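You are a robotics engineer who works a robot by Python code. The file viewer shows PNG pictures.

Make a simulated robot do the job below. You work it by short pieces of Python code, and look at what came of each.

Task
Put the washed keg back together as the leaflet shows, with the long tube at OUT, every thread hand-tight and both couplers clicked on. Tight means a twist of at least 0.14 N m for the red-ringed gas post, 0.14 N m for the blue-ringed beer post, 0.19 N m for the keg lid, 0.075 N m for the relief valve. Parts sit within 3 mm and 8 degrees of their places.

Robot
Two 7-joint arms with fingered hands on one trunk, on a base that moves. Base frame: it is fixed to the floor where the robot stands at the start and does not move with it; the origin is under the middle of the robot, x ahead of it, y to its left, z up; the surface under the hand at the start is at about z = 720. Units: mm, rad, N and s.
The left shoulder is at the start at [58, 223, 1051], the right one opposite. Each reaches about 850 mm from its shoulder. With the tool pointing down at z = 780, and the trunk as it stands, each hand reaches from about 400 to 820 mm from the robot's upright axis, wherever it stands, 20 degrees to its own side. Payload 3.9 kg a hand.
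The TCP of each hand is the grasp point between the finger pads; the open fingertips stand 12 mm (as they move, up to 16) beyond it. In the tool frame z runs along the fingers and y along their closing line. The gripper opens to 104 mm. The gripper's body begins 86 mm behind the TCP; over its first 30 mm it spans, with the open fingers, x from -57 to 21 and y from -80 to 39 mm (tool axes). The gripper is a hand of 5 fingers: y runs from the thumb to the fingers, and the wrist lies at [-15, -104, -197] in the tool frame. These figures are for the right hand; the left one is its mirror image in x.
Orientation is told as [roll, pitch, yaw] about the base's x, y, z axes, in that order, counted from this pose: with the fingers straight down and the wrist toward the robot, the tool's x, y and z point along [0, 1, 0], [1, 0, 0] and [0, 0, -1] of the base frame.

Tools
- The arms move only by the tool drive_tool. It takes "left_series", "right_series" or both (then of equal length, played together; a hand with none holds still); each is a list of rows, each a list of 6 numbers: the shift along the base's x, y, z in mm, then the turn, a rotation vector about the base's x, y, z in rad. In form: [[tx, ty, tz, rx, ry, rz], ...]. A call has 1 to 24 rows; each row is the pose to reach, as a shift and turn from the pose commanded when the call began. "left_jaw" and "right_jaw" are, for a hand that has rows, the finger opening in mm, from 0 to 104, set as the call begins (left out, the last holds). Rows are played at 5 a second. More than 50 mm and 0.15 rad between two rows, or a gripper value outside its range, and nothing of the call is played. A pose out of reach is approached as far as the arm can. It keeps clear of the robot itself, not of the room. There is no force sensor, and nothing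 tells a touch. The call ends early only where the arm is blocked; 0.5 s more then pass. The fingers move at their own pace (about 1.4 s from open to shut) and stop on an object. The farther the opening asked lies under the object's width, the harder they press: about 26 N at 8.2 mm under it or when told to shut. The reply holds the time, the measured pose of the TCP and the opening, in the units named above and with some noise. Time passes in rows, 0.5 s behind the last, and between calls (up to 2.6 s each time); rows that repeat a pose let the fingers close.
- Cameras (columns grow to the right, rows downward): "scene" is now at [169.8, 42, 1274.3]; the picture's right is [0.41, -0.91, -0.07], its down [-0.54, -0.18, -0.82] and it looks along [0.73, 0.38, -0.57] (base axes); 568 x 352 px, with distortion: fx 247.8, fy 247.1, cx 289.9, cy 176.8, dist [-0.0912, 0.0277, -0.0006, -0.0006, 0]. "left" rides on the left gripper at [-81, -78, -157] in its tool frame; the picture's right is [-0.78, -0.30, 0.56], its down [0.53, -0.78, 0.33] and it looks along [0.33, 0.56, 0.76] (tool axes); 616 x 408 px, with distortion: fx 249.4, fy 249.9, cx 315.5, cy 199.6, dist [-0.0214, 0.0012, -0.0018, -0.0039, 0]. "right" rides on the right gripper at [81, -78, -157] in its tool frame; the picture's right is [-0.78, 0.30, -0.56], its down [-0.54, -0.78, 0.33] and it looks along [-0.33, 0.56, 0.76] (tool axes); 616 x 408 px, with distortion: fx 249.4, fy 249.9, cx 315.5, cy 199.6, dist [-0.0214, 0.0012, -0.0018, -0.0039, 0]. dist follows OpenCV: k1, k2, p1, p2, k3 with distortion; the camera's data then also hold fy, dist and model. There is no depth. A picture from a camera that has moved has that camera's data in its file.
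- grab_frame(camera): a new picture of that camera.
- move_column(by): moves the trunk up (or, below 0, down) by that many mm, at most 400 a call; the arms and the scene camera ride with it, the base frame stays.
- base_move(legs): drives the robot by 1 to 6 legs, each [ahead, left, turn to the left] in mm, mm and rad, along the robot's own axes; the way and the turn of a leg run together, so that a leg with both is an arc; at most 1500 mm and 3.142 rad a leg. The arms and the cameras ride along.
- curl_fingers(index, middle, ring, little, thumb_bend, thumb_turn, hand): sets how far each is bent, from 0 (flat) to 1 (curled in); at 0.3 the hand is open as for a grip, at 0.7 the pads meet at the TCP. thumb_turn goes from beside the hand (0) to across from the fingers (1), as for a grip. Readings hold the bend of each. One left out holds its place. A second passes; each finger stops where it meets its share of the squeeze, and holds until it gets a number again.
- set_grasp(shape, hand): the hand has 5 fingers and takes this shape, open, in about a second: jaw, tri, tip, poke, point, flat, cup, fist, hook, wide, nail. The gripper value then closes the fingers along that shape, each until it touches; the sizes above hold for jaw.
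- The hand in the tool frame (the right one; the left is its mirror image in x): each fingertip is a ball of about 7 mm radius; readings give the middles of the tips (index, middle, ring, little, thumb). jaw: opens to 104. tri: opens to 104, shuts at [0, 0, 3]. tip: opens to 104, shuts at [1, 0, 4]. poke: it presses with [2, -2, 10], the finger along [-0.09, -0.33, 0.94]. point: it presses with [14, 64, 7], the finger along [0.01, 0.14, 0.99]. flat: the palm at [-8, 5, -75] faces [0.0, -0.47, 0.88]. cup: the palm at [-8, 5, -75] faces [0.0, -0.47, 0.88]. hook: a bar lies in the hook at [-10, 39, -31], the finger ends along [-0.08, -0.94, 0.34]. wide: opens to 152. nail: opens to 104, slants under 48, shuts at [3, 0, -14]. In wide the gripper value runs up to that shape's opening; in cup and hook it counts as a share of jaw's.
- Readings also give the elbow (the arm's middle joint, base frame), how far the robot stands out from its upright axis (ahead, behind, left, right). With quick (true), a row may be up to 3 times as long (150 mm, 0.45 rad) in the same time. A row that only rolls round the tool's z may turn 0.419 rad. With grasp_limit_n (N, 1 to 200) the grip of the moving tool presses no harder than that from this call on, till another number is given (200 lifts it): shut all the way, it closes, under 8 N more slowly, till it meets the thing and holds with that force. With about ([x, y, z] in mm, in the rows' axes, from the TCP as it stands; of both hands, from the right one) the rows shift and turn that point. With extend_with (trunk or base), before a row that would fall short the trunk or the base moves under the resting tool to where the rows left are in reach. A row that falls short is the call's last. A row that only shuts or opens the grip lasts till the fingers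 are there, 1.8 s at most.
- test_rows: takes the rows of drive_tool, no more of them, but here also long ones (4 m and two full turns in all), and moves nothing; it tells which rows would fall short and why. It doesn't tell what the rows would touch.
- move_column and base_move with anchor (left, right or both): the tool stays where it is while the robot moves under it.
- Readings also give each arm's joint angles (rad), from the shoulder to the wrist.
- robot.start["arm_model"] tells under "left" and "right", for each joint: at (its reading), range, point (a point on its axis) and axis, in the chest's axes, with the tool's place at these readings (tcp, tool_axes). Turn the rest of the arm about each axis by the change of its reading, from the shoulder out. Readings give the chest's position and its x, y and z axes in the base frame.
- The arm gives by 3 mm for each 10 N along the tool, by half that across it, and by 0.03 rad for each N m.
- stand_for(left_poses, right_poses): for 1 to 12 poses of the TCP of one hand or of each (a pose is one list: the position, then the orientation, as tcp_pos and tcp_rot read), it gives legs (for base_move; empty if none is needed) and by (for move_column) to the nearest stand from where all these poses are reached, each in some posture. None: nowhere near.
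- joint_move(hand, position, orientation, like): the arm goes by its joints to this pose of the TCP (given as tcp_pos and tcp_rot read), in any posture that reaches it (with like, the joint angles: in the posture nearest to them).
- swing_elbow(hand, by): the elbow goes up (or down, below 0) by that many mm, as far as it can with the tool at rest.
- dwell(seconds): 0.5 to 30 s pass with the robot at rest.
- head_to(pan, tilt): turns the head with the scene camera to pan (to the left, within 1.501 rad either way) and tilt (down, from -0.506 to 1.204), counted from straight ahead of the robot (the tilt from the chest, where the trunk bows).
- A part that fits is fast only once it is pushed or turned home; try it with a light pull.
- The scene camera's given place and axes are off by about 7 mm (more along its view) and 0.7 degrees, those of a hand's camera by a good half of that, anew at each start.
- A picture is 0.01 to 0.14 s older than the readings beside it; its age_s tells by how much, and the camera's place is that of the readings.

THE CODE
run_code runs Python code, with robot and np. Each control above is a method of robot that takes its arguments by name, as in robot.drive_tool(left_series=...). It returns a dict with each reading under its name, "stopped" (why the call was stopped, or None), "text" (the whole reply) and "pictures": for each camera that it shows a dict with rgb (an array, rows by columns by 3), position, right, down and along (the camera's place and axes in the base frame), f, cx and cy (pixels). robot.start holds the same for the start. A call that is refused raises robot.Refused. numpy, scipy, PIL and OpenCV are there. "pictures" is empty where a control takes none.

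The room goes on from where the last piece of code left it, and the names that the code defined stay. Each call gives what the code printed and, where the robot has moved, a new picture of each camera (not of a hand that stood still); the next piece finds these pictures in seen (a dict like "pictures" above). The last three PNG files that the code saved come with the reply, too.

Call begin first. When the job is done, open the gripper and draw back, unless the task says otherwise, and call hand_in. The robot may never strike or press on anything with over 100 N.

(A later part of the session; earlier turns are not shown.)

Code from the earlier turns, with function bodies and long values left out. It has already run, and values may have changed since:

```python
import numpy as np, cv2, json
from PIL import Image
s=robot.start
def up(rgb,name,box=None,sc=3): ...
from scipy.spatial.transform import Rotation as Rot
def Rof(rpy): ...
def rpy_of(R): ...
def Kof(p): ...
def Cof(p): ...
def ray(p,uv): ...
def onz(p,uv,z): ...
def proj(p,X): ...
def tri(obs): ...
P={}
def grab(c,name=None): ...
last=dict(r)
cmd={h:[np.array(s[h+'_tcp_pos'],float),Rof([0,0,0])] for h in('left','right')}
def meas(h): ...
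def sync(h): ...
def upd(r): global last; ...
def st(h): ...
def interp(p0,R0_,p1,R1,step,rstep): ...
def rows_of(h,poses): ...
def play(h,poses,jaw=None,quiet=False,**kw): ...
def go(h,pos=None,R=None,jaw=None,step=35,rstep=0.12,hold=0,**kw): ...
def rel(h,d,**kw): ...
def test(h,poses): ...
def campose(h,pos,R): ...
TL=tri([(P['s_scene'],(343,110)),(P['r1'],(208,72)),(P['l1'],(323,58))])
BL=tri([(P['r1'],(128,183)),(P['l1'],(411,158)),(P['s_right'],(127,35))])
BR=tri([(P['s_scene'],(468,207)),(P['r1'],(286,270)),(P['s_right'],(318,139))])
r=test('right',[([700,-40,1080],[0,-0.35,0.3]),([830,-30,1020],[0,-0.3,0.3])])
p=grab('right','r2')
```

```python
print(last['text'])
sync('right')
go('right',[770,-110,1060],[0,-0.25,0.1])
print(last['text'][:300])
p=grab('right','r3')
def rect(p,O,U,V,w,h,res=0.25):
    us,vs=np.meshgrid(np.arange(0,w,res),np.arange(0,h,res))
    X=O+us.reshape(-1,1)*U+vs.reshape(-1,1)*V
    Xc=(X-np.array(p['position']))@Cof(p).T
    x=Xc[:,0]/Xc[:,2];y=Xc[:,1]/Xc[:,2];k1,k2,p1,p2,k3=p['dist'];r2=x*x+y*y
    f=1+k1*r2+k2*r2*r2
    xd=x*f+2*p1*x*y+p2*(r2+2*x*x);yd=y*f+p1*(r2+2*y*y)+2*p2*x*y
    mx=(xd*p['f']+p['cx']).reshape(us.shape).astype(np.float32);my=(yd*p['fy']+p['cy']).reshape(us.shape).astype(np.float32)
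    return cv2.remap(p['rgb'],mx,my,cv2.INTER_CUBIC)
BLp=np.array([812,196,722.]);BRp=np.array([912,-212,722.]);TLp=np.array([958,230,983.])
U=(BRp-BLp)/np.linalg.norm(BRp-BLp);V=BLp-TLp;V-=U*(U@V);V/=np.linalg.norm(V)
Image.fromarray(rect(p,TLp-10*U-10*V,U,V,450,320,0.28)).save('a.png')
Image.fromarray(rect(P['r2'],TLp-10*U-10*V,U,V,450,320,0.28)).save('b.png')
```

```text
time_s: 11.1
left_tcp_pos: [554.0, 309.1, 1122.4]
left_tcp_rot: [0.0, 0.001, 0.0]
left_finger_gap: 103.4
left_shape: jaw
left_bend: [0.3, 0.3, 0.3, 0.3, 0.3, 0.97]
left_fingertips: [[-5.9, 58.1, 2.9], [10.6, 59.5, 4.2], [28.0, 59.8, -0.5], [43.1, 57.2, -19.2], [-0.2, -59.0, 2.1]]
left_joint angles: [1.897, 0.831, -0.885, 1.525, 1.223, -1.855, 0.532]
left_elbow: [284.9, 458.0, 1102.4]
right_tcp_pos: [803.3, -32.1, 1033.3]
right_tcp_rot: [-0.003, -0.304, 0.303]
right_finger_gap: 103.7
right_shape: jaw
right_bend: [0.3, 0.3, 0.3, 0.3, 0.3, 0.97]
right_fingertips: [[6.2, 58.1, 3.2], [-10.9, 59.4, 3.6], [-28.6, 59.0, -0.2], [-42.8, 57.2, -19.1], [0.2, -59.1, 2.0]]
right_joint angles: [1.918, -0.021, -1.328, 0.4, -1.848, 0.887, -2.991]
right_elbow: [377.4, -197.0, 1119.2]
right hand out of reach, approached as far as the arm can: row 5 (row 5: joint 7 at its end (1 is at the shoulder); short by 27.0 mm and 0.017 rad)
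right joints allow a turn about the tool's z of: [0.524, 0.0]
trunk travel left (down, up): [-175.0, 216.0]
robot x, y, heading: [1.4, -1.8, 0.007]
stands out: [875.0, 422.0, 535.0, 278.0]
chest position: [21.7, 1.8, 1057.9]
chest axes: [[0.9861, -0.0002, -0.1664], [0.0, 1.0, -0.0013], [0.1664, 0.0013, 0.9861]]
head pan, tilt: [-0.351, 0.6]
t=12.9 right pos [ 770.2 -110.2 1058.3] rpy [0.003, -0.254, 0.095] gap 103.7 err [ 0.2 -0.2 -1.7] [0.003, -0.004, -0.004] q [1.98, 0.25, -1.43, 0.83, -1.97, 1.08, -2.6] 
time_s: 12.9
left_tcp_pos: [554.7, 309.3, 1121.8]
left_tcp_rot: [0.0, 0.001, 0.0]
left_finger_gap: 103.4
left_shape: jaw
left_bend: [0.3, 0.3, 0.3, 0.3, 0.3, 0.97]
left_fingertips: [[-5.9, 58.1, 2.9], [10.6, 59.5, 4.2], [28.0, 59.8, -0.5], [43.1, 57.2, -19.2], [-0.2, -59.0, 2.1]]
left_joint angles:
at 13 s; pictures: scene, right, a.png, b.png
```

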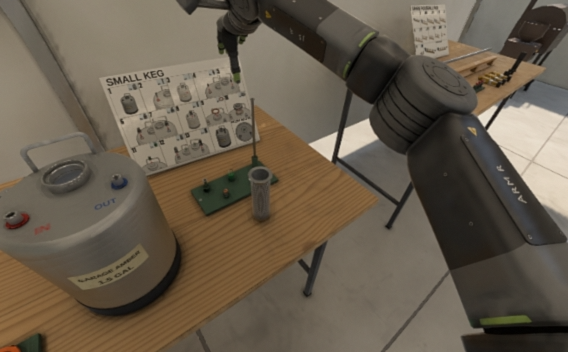

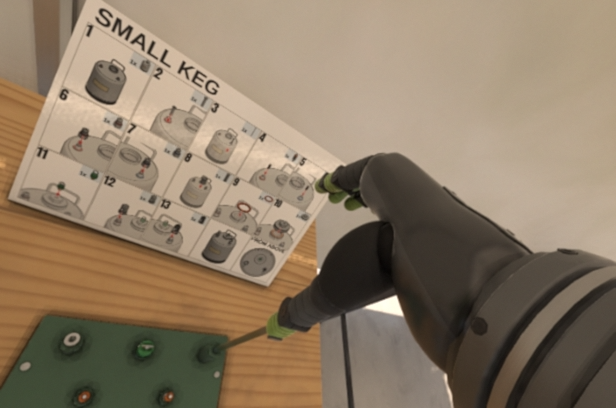

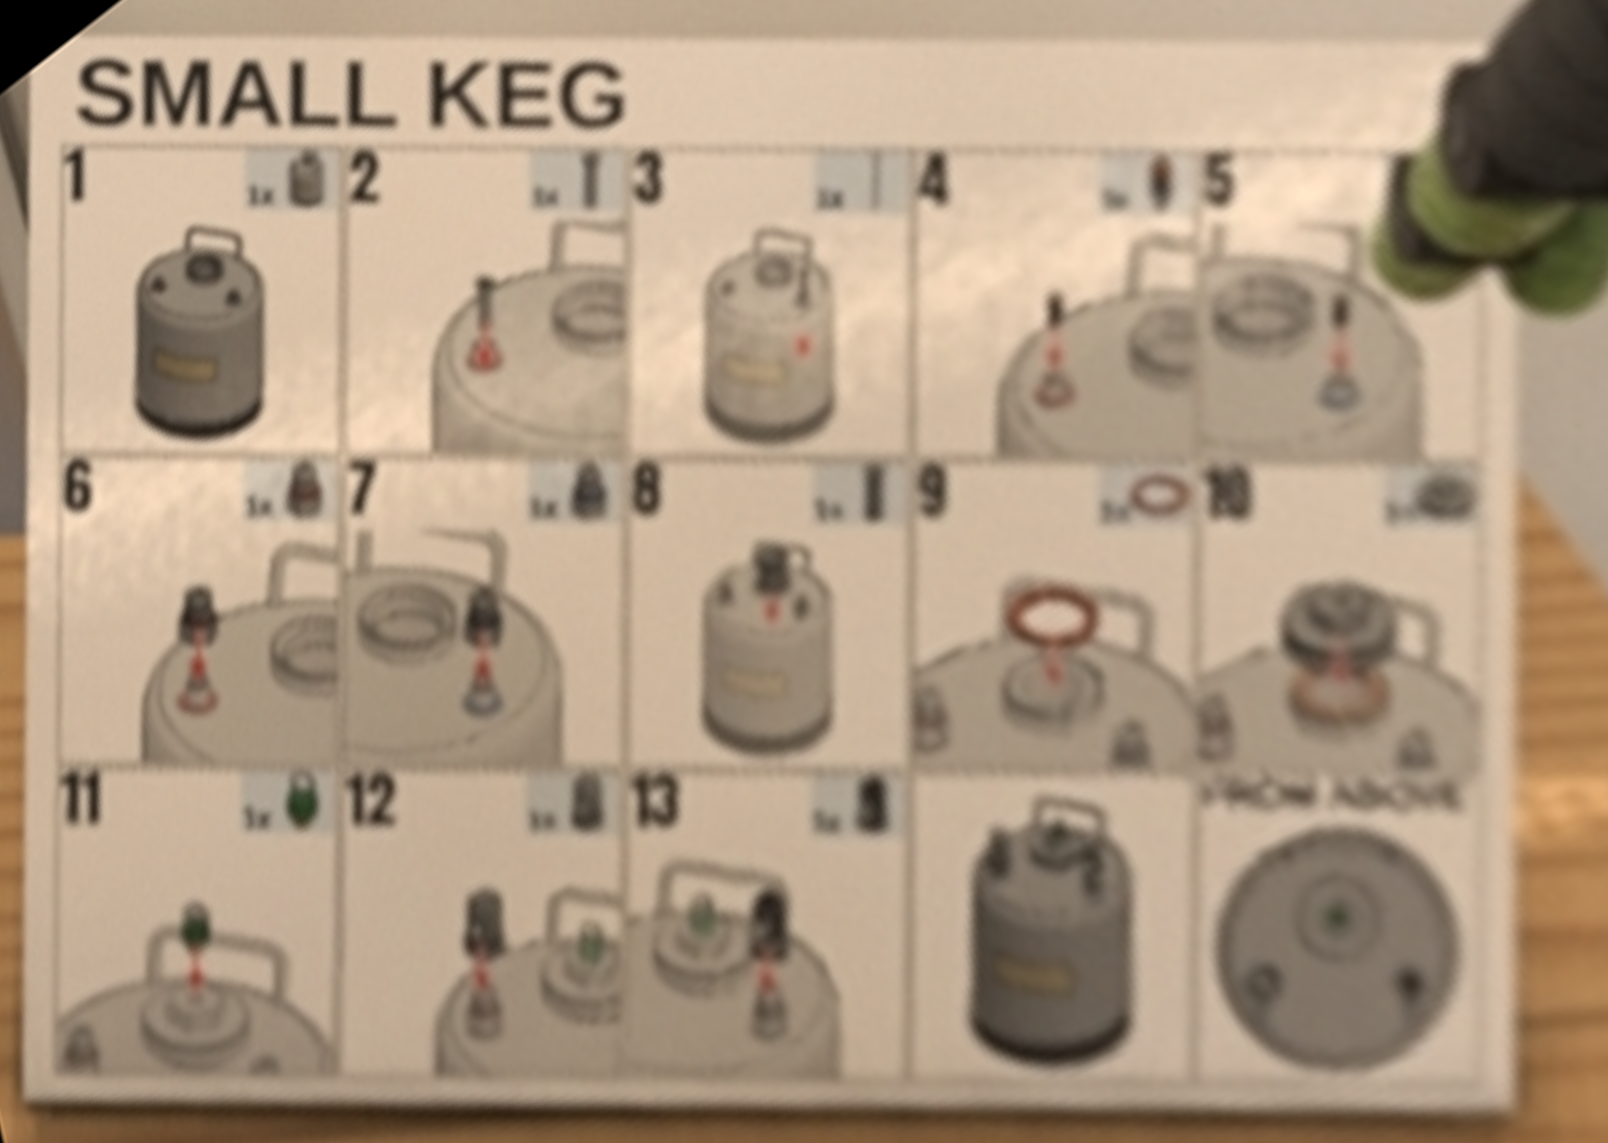

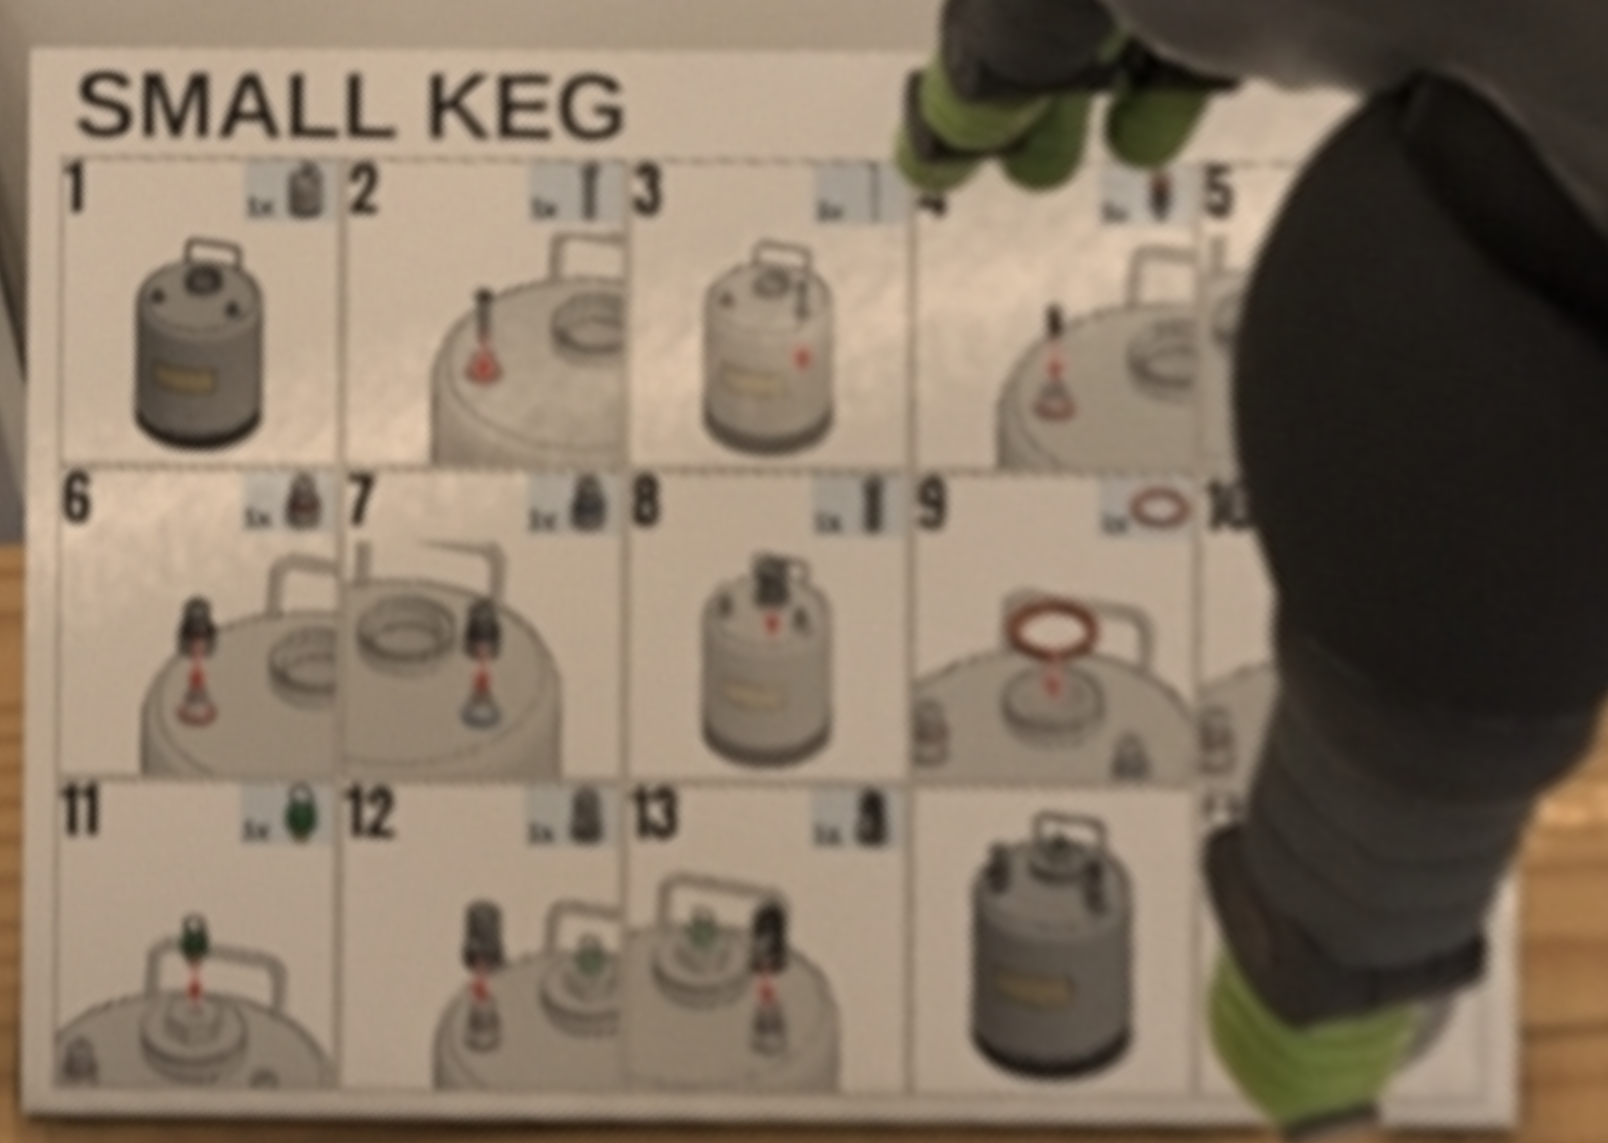

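```python
def play(h,poses,jaw=None,quiet=False,**kw):
    i=0
    while i<len(poses):
        ch=poses[i:i+24]; i+=24
        a={h+'_series':rows_of(h,ch)}
        if jaw is not None: a[h+'_jaw']=float(jaw)
        r=upd(robot.drive_tool(**a,**kw)); jaw=None
        cmd[h]=[np.array(ch[-1][0],float),ch[-1][1]]
        odd=[l for l in r['text'].split('\n') if ('out of reach' in l or 'short' in l or 'block' in l or 'backed' in l)]
        if r['stopped'] or odd:
            st(h); print('!!',odd); sync(h); return False
    if not quiet: st(h)
    return True
go('right',[620,-100,1060],[0,0,0])
go('left',[700,380,1120],[0,0,0])
robot.head_to(pan=0.6,tilt=0.6)
p=grab('left','l2'); up(p['rgb'],'a.png',sc=2.5)
p=grab('right','r4'); up(p['rgb'],'b.png',(50,60,330,330),sc=5)
```

```text
t=14.3 right pos [ 620.3 -101.7 1058.5] rpy [0.0, -0.008, -0.005] gap 103.7 err [ 0.3 -1.7 -1.5] [-0.0, -0.008, -0.005] q [2.05, 0.45, -1.4, 1.4, -1.88, 1.54, -2.21] 
t=16.0 left pos [ 697.8  380.  1122.9] rpy [0.0, 0.002, 0.0] gap 103.4 err [-2.2  0.   2.9] [0.0, 0.002, 0.0] q [2.07, 0.46, -0.96, 0.47, 1.03, -1.52, -0.07]
at 18 s; pictures: scene, right, left, a.png, b.png
```

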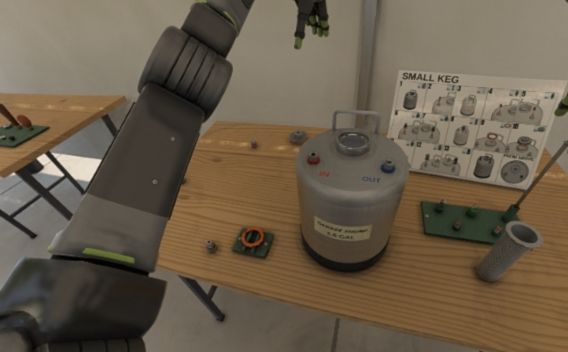

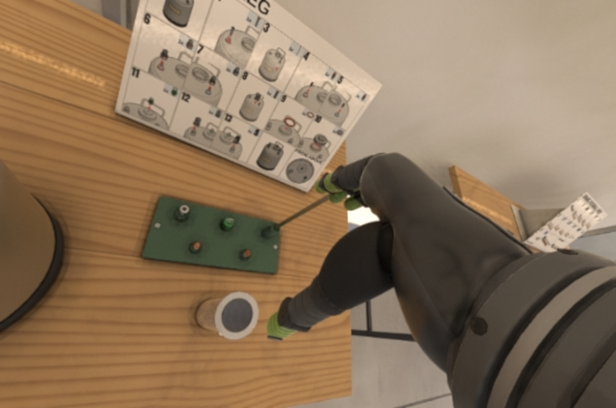

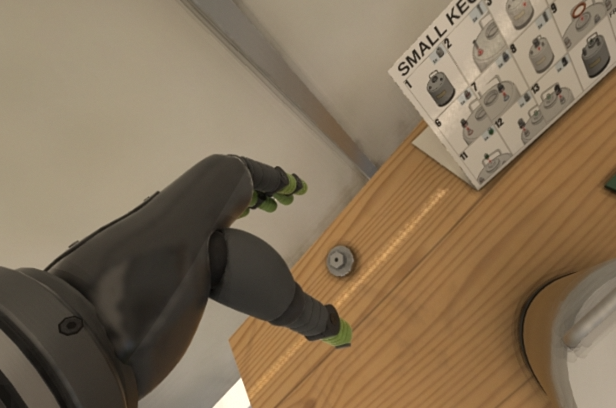

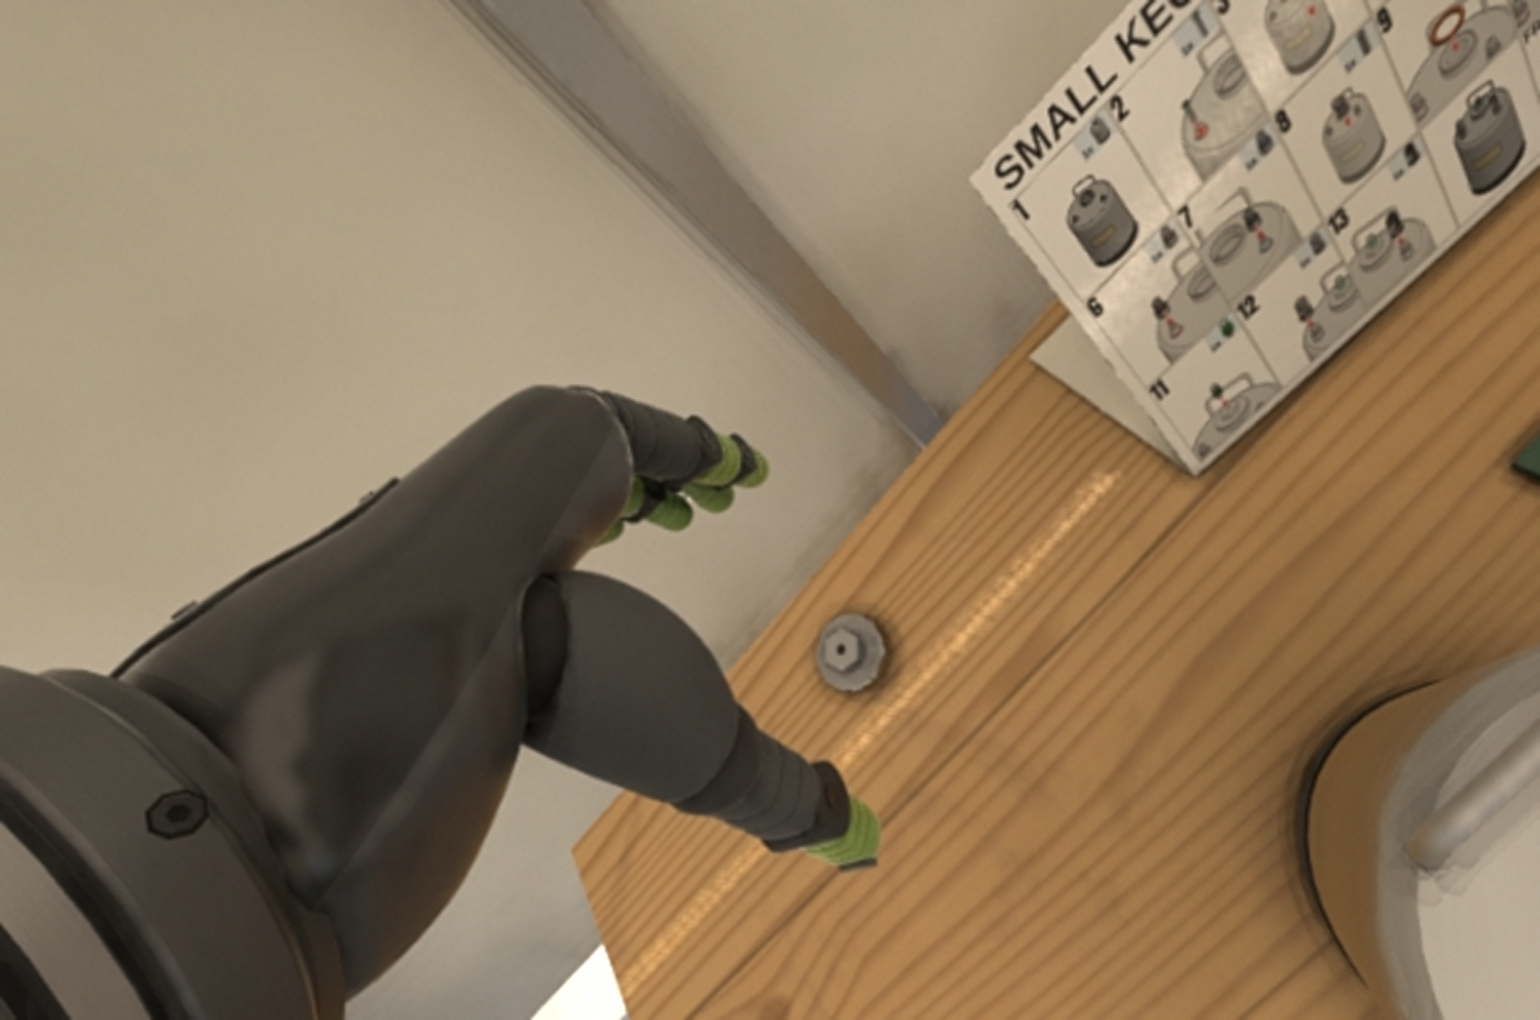

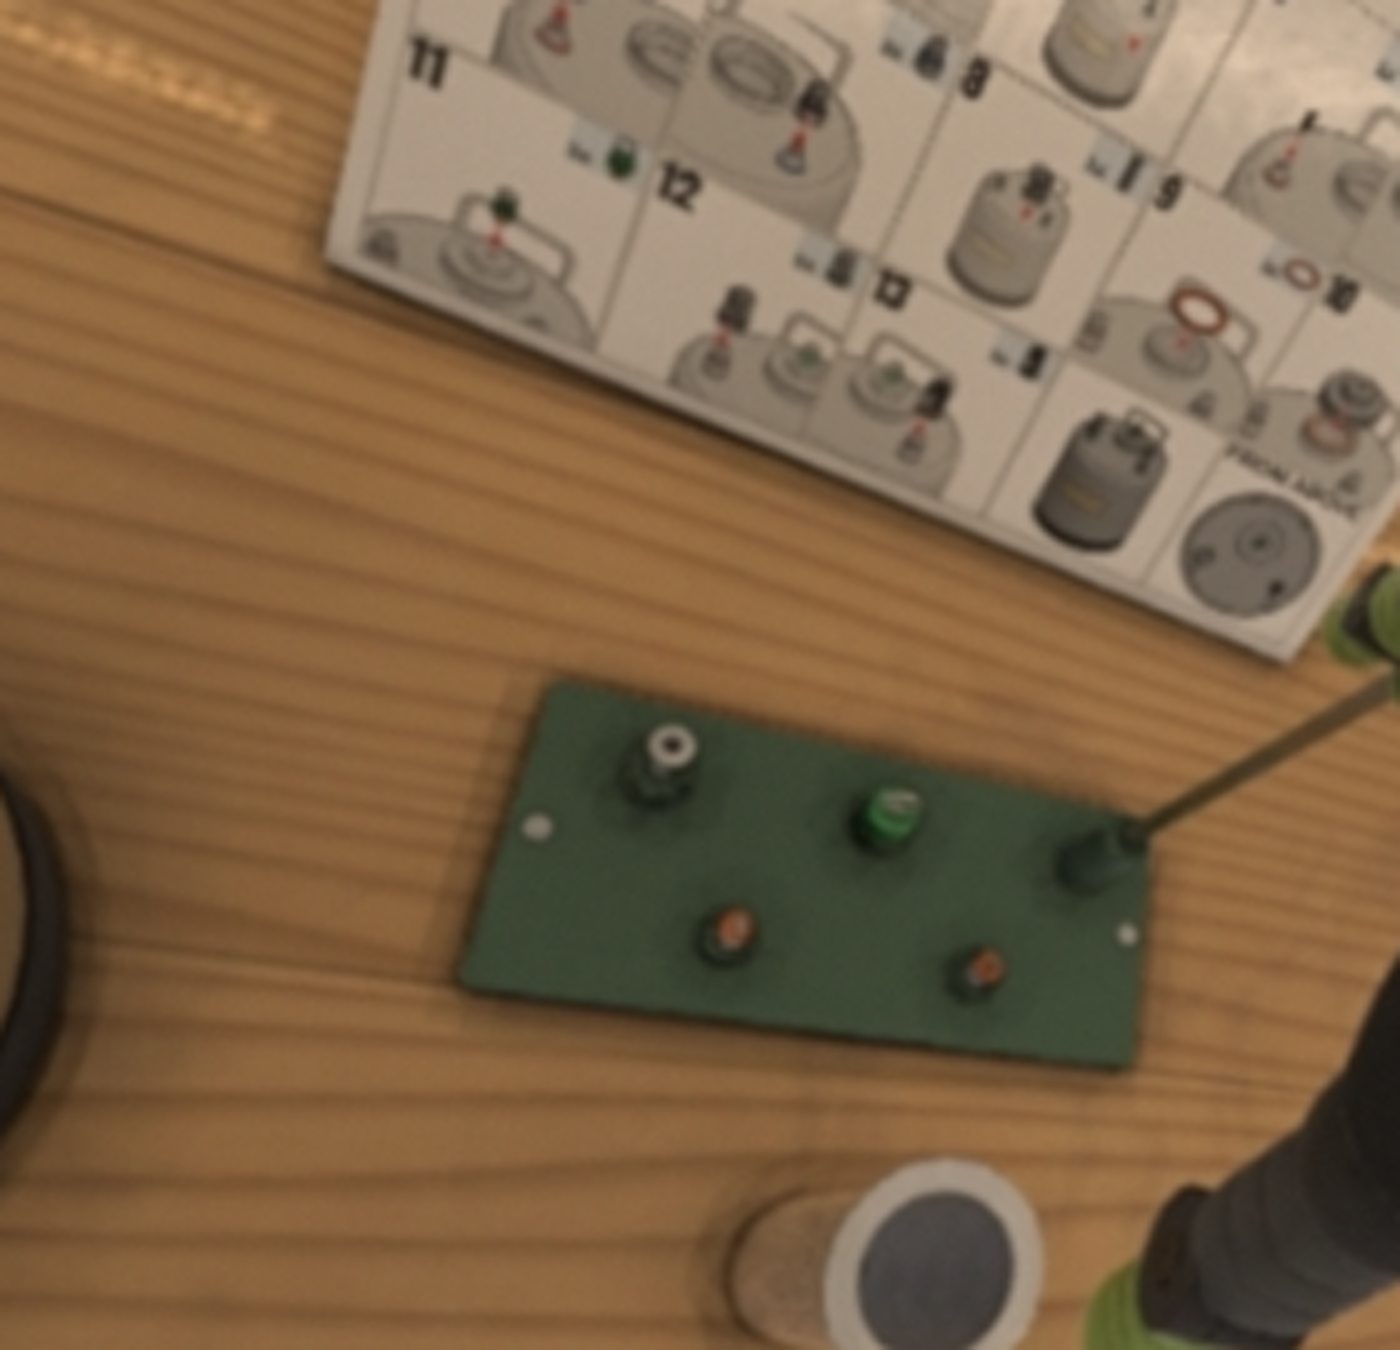

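```python
P['h3']=seen['scene']
r=test('left',[([500,520,1080],[0,0,0.6]),([330,640,1000],[0,0,0.9])])
go('left',[500,520,1080],[0,0,0.6])
p=grab('left','l3'); up(p['rgb'],'a.png',sc=2)
go('left',[330,660,1000],[0,0,0.9])
p=grab('left','l4'); up(p['rgb'],'b.png',sc=2.5)
```

```text
every row is in reach
left fingertips at the last pose, as now bent (base frame): [[369.0, 681.0, 999.0], [356.0, 692.0, 998.0], [343.0, 704.0, 1002.0], [330.0, 711.0, 1021.0], [291.0, 593.0, 1000.0]]
t=19.7 left pos [ 497.4  519.2 1081.2] rpy [-0.004, -0.003, 0.602] gap 103.4 err [-2.6 -0.8  1.2] [-0.002, -0.005, 0.002] q [1.85, 1.22, -0.93, 1.54, 1.06, -1.84, 0.67] 
t=21.7 left pos [ 329.4  659.2 1002. ] rpy [-0.006, 0.0, 0.901] gap 103.4 err [-0.6 -0.8  2. ] [-0.004, -0.005, 0.001] q [1.66, 1.86, -1.02, 1.74, 1.23, -1.56, 0.71]
at 22 s; pictures: scene, left, a.png, b.png
```

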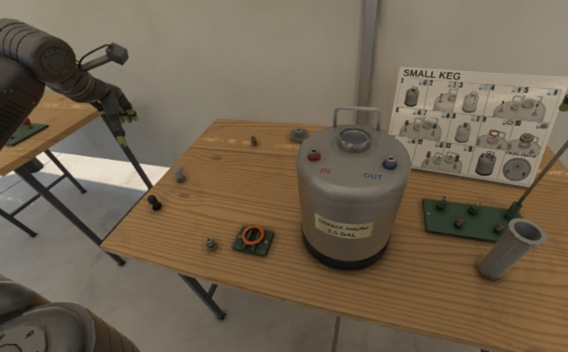

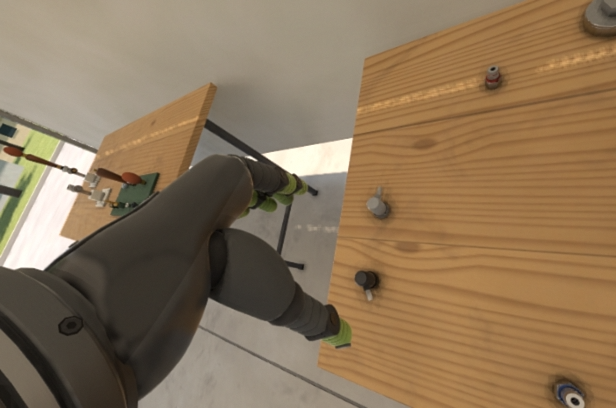

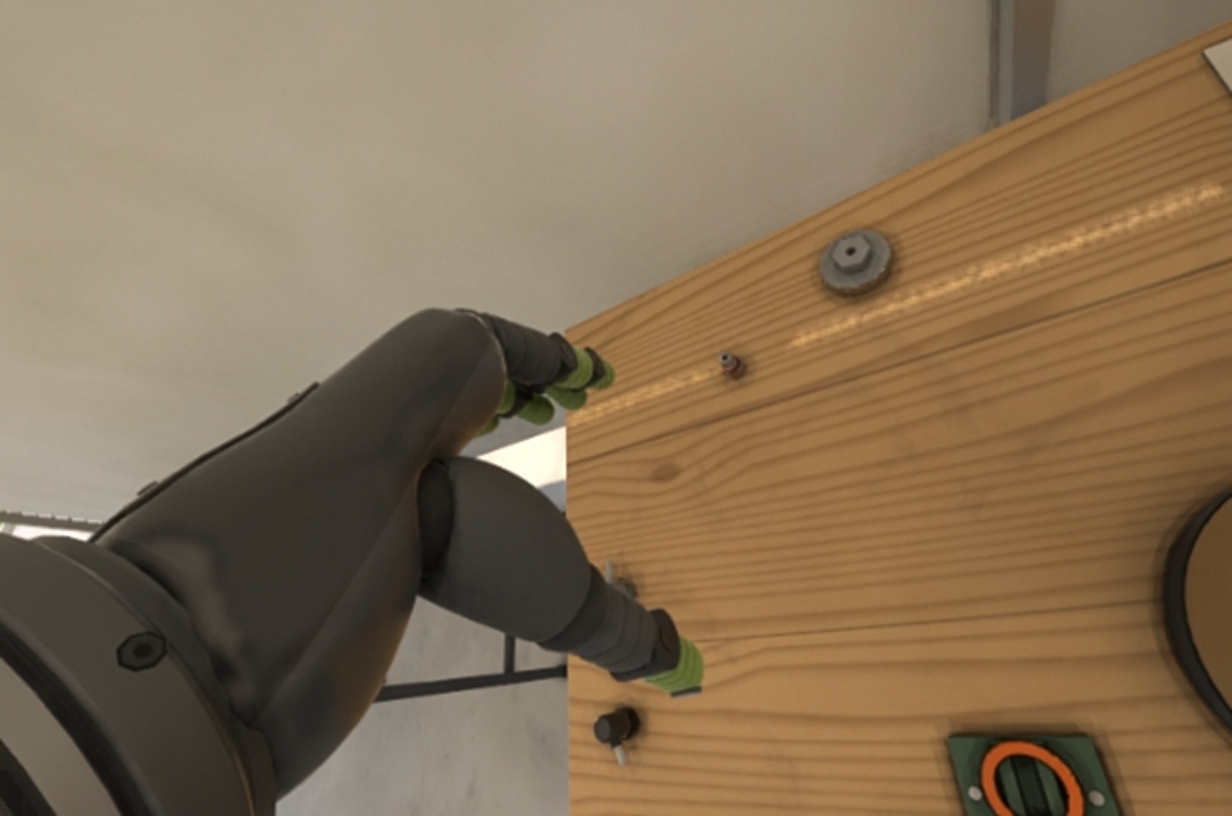

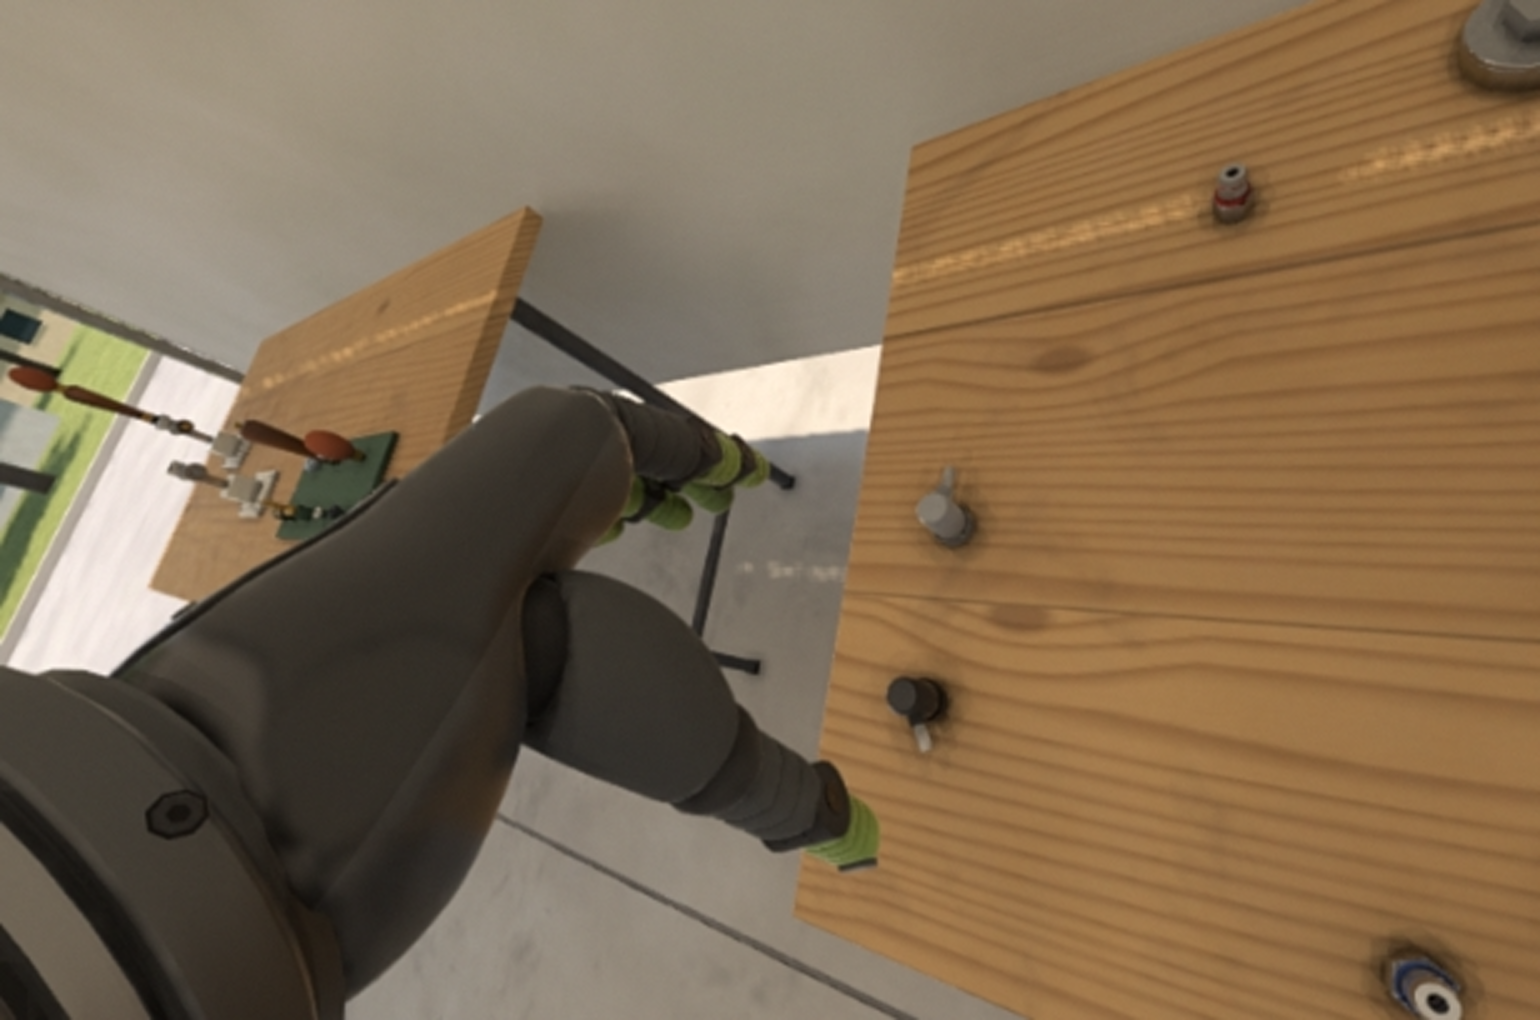

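```python
P['h4']=seen['scene']
r4=P['r4'];r3=P['r3'];r1=P['r1'];r0=P['s_right']
def c4(x,y): return (50+(x+.5)/5-.5,60+(y+.5)/5-.5)
print('short',tri([(r4,c4(672,745)),(r3,(71.5,339.5)),(r1,(169,261)),(r0,(196,127))]))
print('valve',tri([(r4,c4(893,810)),(r3,(146,348)),(r1,(208,281)),(r0,(240,148))]))
print('pop1',tri([(r4,c4(735,927)),(r3,(84,397)),(r1,(173,298)),(r0,(210,165))]))
print('pop2',tri([(r4,c4(988,963)),(r3,(169,396)),(r1,(221,316)),(r0,(258,181))]))
print('filter',tri([(r4,(237,315.5)),(r1,(212,348)),(r0,(252,208))]))
l1,l2,l3,l4=P['l1'],P['l2'],P['l3'],P['l4']
print('lid',tri([(l1,(300.5,222)),(l2,(336.5,259.5)),(l3,(425,125.5))]))
print('redpost',tri([(l3,(362.5,179)),(l4,(493,69))]))
print('grey',tri([(l4,(374,204)),(P['h4'],(179,172))]))
print('black',tri([(l4,(360,277)),(l3,(304.5,364))]))
print('bluepost',tri([(l4,(575,401)),(P['h4'],(210,241))]))
print('IN',tri([(l1,(481,327)),(P['s_left'],(445,358))]))
print('OUT',tri([(l1,(595,220)),(P['h4'],(391,159))]))
print('table corners',onz(l4,(318,365),720),onz(l4,(365,58),720),onz(r4,(352,396),720),onz(P['h4'],(101,246),720))
print(last['text'])
import os; print(os.cpu_count(), cv2.__version__)
```

```text
short (array([701.79,   3.08, 763.31]), array([1.93, 0.84, 1.82, 0.75]))
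valve (array([726.22, -72.87, 751.15]), array([1.35, 0.95, 1.55, 1.19]))
pop1 (array([662.32, -47.58, 748.54]), array([0.91, 1.03, 2.27, 2.44]))
pop2 (array([ 693.  , -133.58,  741.87]), array([1.74, 1.05, 1.44, 0.89]))
filter (array([ 575.52, -128.16,  867.3 ]), array([1.2 , 1.14, 0.35]))
lid (array([830.53, 534.08, 742.65]), array([2.79, 3.58, 1.1 ]))
redpost (array([701.28, 657.35, 756.4 ]), array([0.43, 0.43]))
grey (array([426.41, 760.35, 747.82]), array([4.74, 4.74]))
black (array([291.85, 731.4 , 739.75]), array([1.93, 1.93]))
bluepost (array([294.81, 452.71, 750.58]), array([2.74, 2.74]))
IN (array([463.94, 245.87, 994.14]), array([0.1, 0.1]))
OUT (array([505.12, 118.37, 985.76]), array([1.7, 1.7]))
table corners [117.44 745.5  720.  ] [783.35 968.55 720.  ] [ 531.74 -483.    720.  ] [121.86 739.73 720.  ]
time_s: 21.7
left_tcp_pos: [329.4, 659.2, 1002.0]
left_tcp_rot: [-0.006, 0.0, 0.901]
left_finger_gap: 103.4
left_shape: jaw
left_bend: [0.3, 0.3, 0.3, 0.3, 0.3, 0.97]
left_fingertips: [[-5.9, 58.1, 2.9], [10.6, 59.5, 4.2], [28.0, 59.8, -0.5], [43.1, 57.2, -19.2], [-0.2, -59.0, 2.1]]
left_joint angles: [1.663, 1.859, -1.021, 1.74, 1.23, -1.555, 0.712]
left_elbow: [-19.6, 542.7, 1064.4]
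right_tcp_pos: [620.3, -101.4, 1058.8]
right_tcp_rot: [0.0, -0.005, -0.005]
right_finger_gap: 103.7
right_shape: jaw
right_bend: [0.3, 0.3, 0.3, 0.3, 0.3, 0.97]
right_fingertips: [[6.2, 58.1, 3.2], [-10.9, 59.4, 3.6], [-28.6, 59.0, -0.2], [-42.8, 57.2, -19.1], [0.2, -59.1, 2.0]]
right_joint angles: [2.059, 0.447, -1.391, 1.386, -1.873, 1.545, -2.22]
right_elbow: [346.7, -348.3, 1145.3]
left joints allow a turn about the tool's z of: [1.745, -0.698]
trunk travel left (down, up): [-175.0, 216.0]
robot x, y, heading: [1.4, -1.8, 0.007]
stands out: [696.0, 425.0, 741.0, 417.0]
chest position: [20.7, 2.3, 1053.7]
chest axes: [[0.9851, -0.0004, -0.1718], [0.0001, 1.0, -0.002], [0.1718, 0.002, 0.9851]]
head pan, tilt: [0.602, 0.6]
2 4.12.0
at 22 s; pictures: none, as the robot has not moved
```

```python
# obstacles: vertical cylinders (x,y,r,ztop)
OBS={'keg':(512,190,112,1000),'handle1':(590,260,12,1022),'handle2':(604,220,12,1022),'handle3':(618,180,12,1022),'long':(738,-153,8,978),'filter':(576,-129,27,868),
 'short':(702,3,10,768),'valve':(726,-73,10,765),'pop1':(662,-47,8,752),'pop2':(690,-132,8,752),'ring':(365,372,45,750),'blue':(297,458,14,760),'red':(702,658,14,760),'lid':(830,533,35,750),'grey':(420,750,30,770),'black':(292,731,30,770)}
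def handpts(h):
    m=np.array([1,1,1.]) if h=='right' else np.array([-1,1,1.])
    pts=[(6,59,3,10),(-11,59,4,10),(-28,60,0,10),(-43,57,-19,10),(0,-60,2,11),(0,-55,-30,14),(0,-45,-60,20),(6,60,-30,12),(-28,60,-30,12),(-45,50,-45,12),(5,40,-70,18),(-40,35,-75,18),(-15,0,-95,38),(-15,-40,-130,45),(-15,-70,-165,50),(-15,-104,-197,62),(81,-78,-157,35),(45,-85,-170,25)]
    a=np.array(pts,float); a[:,:3]*=m; return a
def clear(h,pos,R,skip=()):
    R=Rof(R) if np.size(R)==3 else R
    a=handpts(h); W=np.array(pos)+a[:,:3]@R.T; best=(np.min(W[:,2]-a[:,3]-720),'table')
    for k,(x,y,r_,zt) in OBS.items():
        if k in skip: continue
        dr=np.hypot(W[:,0]-x,W[:,1]-y)-r_; dz=W[:,2]-zt
        d=np.where((dr>0)&(dz>0),np.hypot(dr,dz),np.maximum(dr,dz))-a[:,3]
        if d.min()<best[0]: best=(d.min(),k)
    n=np.cross(U,V); n*=np.sign(-n[0])
    uu=(W-TLp)@U; vv=(W-TLp)@V; dd=(W-TLp)@n
    d=np.sqrt(np.maximum(0,np.maximum(-uu,uu-425))**2+np.maximum(0,np.maximum(-vv,vv-300))**2+dd**2)-a[:,3]
    if d.min()<best[0]: best=(d.min(),'leaflet')
    return round(float(best[0]),1),best[1]
def pathclear(h,poses,skip=()):
    p0,Rr=cmd[h]; out=[]
    for p,R in poses:
        p=np.array(p,float);R=Rof(R) if np.size(R)==3 else R
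        out.append(min(clear(h,q,S,skip) for q,S in interp(p0,Rr,p,R,10,0.05))); p0,Rr=p,R
    return out
VR=[([650,-40,960],[0,0,0]),([660,-30,880],[0,-0.2,0.2]),([640,-20,930],[0.35,-0.1,0.5]),([660,-10,900],[0,-0.5,0.7]),([640,-40,950],[-0.4,-0.3,0.3]),([620,-60,950],[-0.3,0.2,-0.1]),([600,-110,1000],[0,0,-0.6]),([580,-200,1010],[0.3,-0.3,-0.3]),([560,-100,1000],[0.3,-0.4,0.9])]
print(pathclear('right',VR)); r=test('right',VR)
VL=[([380,600,900],[0,0,0.9]),([380,560,850],[0,-0.4,0.5]),([420,500,900],[0.3,-0.3,0.2]),([440,500,900],[-0.35,0,0.3]),([480,520,900],[0,0.2,0.9]),([420,560,900],[0.2,-0.2,1.4]),([520,520,950],[0,-0.3,-0.3]),([520,430,1080],[0,0,-0.5])]
print(pathclear('left',VL)); r=test('left',VL)
```

```text
[(54.4, 'long'), (20.3, 'keg'), (29.4, 'keg'), (53.6, 'filter'), (5.8, 'keg'), (9.8, 'keg'), (59.7, 'long'), (72.0, 'long'), (93.5, 'long')]
right hand would fall short: row 9 (row 9: joint 7 at its end (1 is at the shoulder); short by 16.0 mm and 0.209 rad; another posture of the arm reaches the last pose; with extend_with the robot looks for a place from which the rows are in reach)
right fingertips at the last pose, as now bent (base frame): [[590.0, -55.0, 1020.0], [604.0, -62.0, 1015.0], [618.0, -72.0, 1014.0], [629.0, -91.0, 1025.0], [527.0, -142.0, 973.0]]
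[(132.8, 'grey'), (84.1, 'blue'), (86.2, 'blue'), (97.8, 'keg'), (114.3, 'keg'), (88.9, 'keg'), (80.7, 'keg'), (117.9, 'keg')]
every row is in reach
left fingertips at the last pose, as now bent (base frame): [[566.0, 396.0, 1079.0], [575.0, 411.0, 1078.0], [584.0, 425.0, 1082.0], [589.0, 440.0, 1101.0], [466.0, 457.0, 1080.0]]
at 22 s; pictures: scene
```

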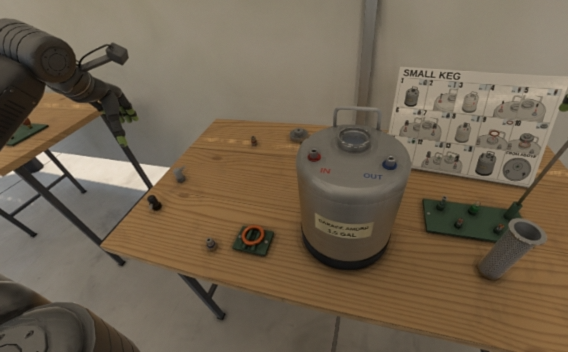

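```python
VR=[([650,-45,960],[0,0,0]),([660,-45,890],[0,-0.2,0.3]),([640,-35,930],[0.35,-0.1,0.5]),([660,-10,900],[0,-0.5,0.7]),([640,-70,1010],[-0.4,-0.3,0.3]),([620,-90,1020],[-0.3,0.2,-0.1]),([600,-110,1000],[0,0,-0.6]),([580,-200,1010],[0.3,-0.3,-0.3]),([560,-100,1000],[0.2,-0.3,0.55]),([520,-100,1000],[0,0,0.2])]
pc=pathclear('right',VR); print(pc)
assert min(pc)[0]>25
CAL={'left':[],'right':[]}
def snap(h,name=None):
    p=grab(h,name); p=dict(p); p['tcp']=meas(h)[0]; p['R']=meas(h)[1]; p['cmd']=(cmd[h][0].copy(),cmd[h][1].copy()); p['hand']=h
    if name: P[name]=p
    return p
for pos,rp in VR:
    go('right',pos,rp,hold=2); CAL['right'].append(snap('right'))
for pos,rp in VL:
    go('left',pos,rp,hold=2); CAL['left'].append(snap('left'))
def sheet(ps,name,nc=3,sc=1):
    ims=[p['rgb'] if isinstance(p,dict) else p for p in ps]
    while len(ims)%nc: ims.append(np.zeros_like(ims[0]))
    im=np.vstack([np.hstack(ims[i:i+nc]) for i in range(0,len(ims),nc)])
    if sc!=1: im=cv2.resize(im,None,fx=sc,fy=sc,interpolation=cv2.INTER_CUBIC)
    Image.fromarray(im).save(name)
sheet(CAL['right'],'a.png'); sheet(CAL['left'],'b.png')
for h in CAL:
  for p in CAL[h]:
    print(h,p['R'].T@(p['position']-p['tcp']),np.round(p['R'].T@p['along'],3).tolist(),np.round(p['R'].T@p['right'],3).tolist())
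```

```text
[(51.0, 'long'), (35.2, 'filter'), (35.6, 'filter'), (48.7, 'filter'), (52.0, 'filter'), (60.9, 'long'), (61.3, 'long'), (72.0, 'long'), (95.5, 'long'), (110.8, 'filter')]
t=23.1 right pos [650.5 -45.3 958.5] rpy [0.0, -0.005, -0.005] gap 103.7 err [ 0.5 -0.3 -1.5] [-0.0, -0.005, -0.005] q [1.91, 0.32, -1.48, 1.32, -2.0, 1.4, -2.12] 
t=25.2 right pos [660.3 -45.3 888.8] rpy [0.001, -0.206, 0.295] gap 103.7 err [ 0.3 -0.3 -1.2] [0.003, -0.005, -0.005] q [1.74, 0.48, -1.53, 1.52, -2.22, 1.02, -2.21] 
t=26.5 right pos [641.8 -35.7 928.2] rpy [0.351, -0.103, 0.498] gap 103.7 err [ 1.8 -0.7 -1.8] [0.002, -0.002, -0.002] q [1.7, 0.52, -1.34, 1.34, -1.59, 0.95, -2.74] 
t=27.9 right pos [660.7 -10.8 898.7] rpy [0.001, -0.506, 0.693] gap 103.7 err [ 0.7 -0.8 -1.3] [0.005, -0.004, -0.007] q [1.57, 0.57, -1.39, 1.57, -2.22, 0.57, -2.59] 
t=29.9 right pos [ 642.7  -70.2 1006.9] rpy [-0.398, -0.301, 0.296] gap 103.7 err [ 2.7 -0.2 -3.1] [0.002, -0.0, -0.003] q [1.9, 0.41, -1.44, 1.64, -2.39, 1.47, -2.3] 
t=31.8 right pos [ 622.3  -90.9 1019.2] rpy [-0.298, 0.2, -0.102] gap 103.7 err [ 2.3 -0.9 -0.8] [0.002, -0.0, -0.002] q [2.02, 0.18, -1.43, 1.06, -1.96, 1.8, -2.38] 
t=33.7 right pos [ 601.8 -111.3  998.5] rpy [-0.002, -0.005, -0.607] gap 103.7 err [ 1.8 -1.3 -1.5] [-0.004, -0.003, -0.007] q [2.02, 0.37, -1.52, 1.46, -1.99, 1.8, -1.56] 
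t=35.8 right pos [ 581.4 -200.  1008.8] rpy [0.299, -0.305, -0.309] gap 103.7 err [ 1.4  0.  -1.2] [-0.002, -0.004, -0.009] q [1.92, 0.96, -1.45, 2.03, -2.25, 1.32, -1.64] 
t=37.7 right pos [562.  -98.9 998.6] rpy [0.199, -0.306, 0.548] gap 103.7 err [ 2.   1.1 -1.4] [0.002, -0.006, -0.002] q [1.88, 0.89, -1.44, 1.86, -1.69, 0.84, -2.58] 
t=39.4 right pos [ 521.  -100.9  997.9] rpy [-0.001, -0.004, 0.194] gap 103.7 err [ 1.  -0.9 -2.1] [-0.0, -0.004, -0.006] q [2.1, 0.68, -1.54, 1.9, -1.79, 1.39, -2.08] 
t=40.7 left pos [378.8 601.6 901.2] rpy [-0.004, 0.001, 0.903] gap 103.4 err [-1.2  1.6  1.2] [-0.003, -0.003, 0.003] q [1.56, 1.81, -1.27, 1.93, 1.1, -1.34, 1.07] 
t=42.6 left pos [377.3 558.6 853.3] rpy [-0.005, -0.399, 0.5] gap 103.4 err [-2.7 -1.4  3.3] [-0.005, -0.001, -0.002] q [1.61, 2.05, -1.7, 2.22, 0.45, -0.7, 1.28] 
t=44.0 left pos [417.1 498.8 903.7] rpy [0.303, -0.298, 0.2] gap 103.4 err [-2.9 -1.2  3.7] [0.002, 0.003, 0.001] q [1.51, 1.83, -1.36, 2.31, 0.69, -1.06, 0.9] 
t=45.7 left pos [436.6 499.2 900.2] rpy [-0.351, -0.004, 0.298] gap 103.4 err [-3.4 -0.8  0.2] [0.0, -0.004, -0.002] q [1.57, 1.78, -1.34, 1.85, 1.66, -0.91, 0.48] 
t=47.6 left pos [477.3 520.4 903. ] rpy [-0.003, 0.201, 0.904] gap 103.4 err [-2.7  0.4  3. ] [-0.003, -0.002, 0.005] q [1.59, 1.38, -1.18, 1.67, 1.16, -1.63, 1.13] 
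t=49.3 left pos [417.3 560.3 901.1] rpy [0.199, -0.198, 1.399] gap 103.4 err [-2.7  0.3  1.1] [-0.002, -0.001, -0.001] q [1.76, 1.37, -1.52, 1.87, 0.78, -2.01, 1.63] 
t=52.9 left pos [516.8 520.  952.6] rpy [-0.003, -0.294, -0.295] gap 103.4 err [-3.2  0.   2.6] [-0.001, 0.007, 0.004] q [1.76, 1.58, -1.38, 1.55, 1.91, -0.89, -0.42] 
t=54.8 left pos [ 517.2  431.3 1082.9] rpy [-0.001, 0.003, -0.502] gap 103.4 err [-2.8  1.3  2.9] [0.001, 0.003, -0.002] q [2.02, 1.18, -1.2, 1.36, 1.73, -1.6, -0.24] 
left [ -80.58  -78.6  -156.9 ] [0.334, 0.556, 0.761] [-0.776, -0.297, 0.557]
left [ -81.1   -77.24 -155.77] [0.335, 0.555, 0.761] [-0.777, -0.295, 0.557]
left [ -82.02  -78.7  -155.86] [0.333, 0.557, 0.761] [-0.777, -0.295, 0.556]
left [ -84.21  -76.93 -157.56] [0.335, 0.555, 0.762] [-0.776, -0.295, 0.557]
left [ -82.05  -78.16 -157.42] [0.334, 0.556, 0.761] [-0.776, -0.296, 0.557]
left [ -81.57  -78.51 -157.79] [0.333, 0.556, 0.761] [-0.776, -0.297, 0.556]
left [ -80.63  -77.22 -156.56] [0.333, 0.558, 0.76] [-0.775, -0.297, 0.558]
left [ -82.56  -77.64 -156.19] [0.337, 0.555, 0.761] [-0.776, -0.294, 0.558]
right [  78.41  -76.61 -156.49] [-0.334, 0.556, 0.761] [-0.776, 0.297, -0.557]
right [  78.87  -77.94 -156.88] [-0.334, 0.556, 0.762] [-0.775, 0.297, -0.557]
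right [  80.23  -77.82 -158.41] [-0.333, 0.557, 0.761] [-0.776, 0.297, -0.557]
right [  80.2   -77.71 -156.73] [-0.335, 0.556, 0.76] [-0.776, 0.295, -0.558]
right [  78.64  -78.95 -158.81] [-0.332, 0.557, 0.761] [-0.777, 0.296, -0.556]
right [  80.52  -78.12 -156.75] [-0.333, 0.557, 0.76] [-0.775, 0.297, -0.557]
right [  79.71  -77.19 -156.65] [-0.334, 0.555, 0.762] [-0.776, 0.297, -0.556]
right [  80.19  -78.56 -157.49] [-0.334, 0.556, 0.761] [-0.776, 0.296, -0.557]
right [  78.93  -78.59 -156.4 ] [-0.333, 0.556, 0.762] [-0.777, 0.296, -0.555]
right [  79.75  -78.25 -157.09] [-0.333, 0.555, 0.762] [-0.777, 0.296, -0.555]
at 55 s; pictures: scene, right, left, a.png, b.png
```

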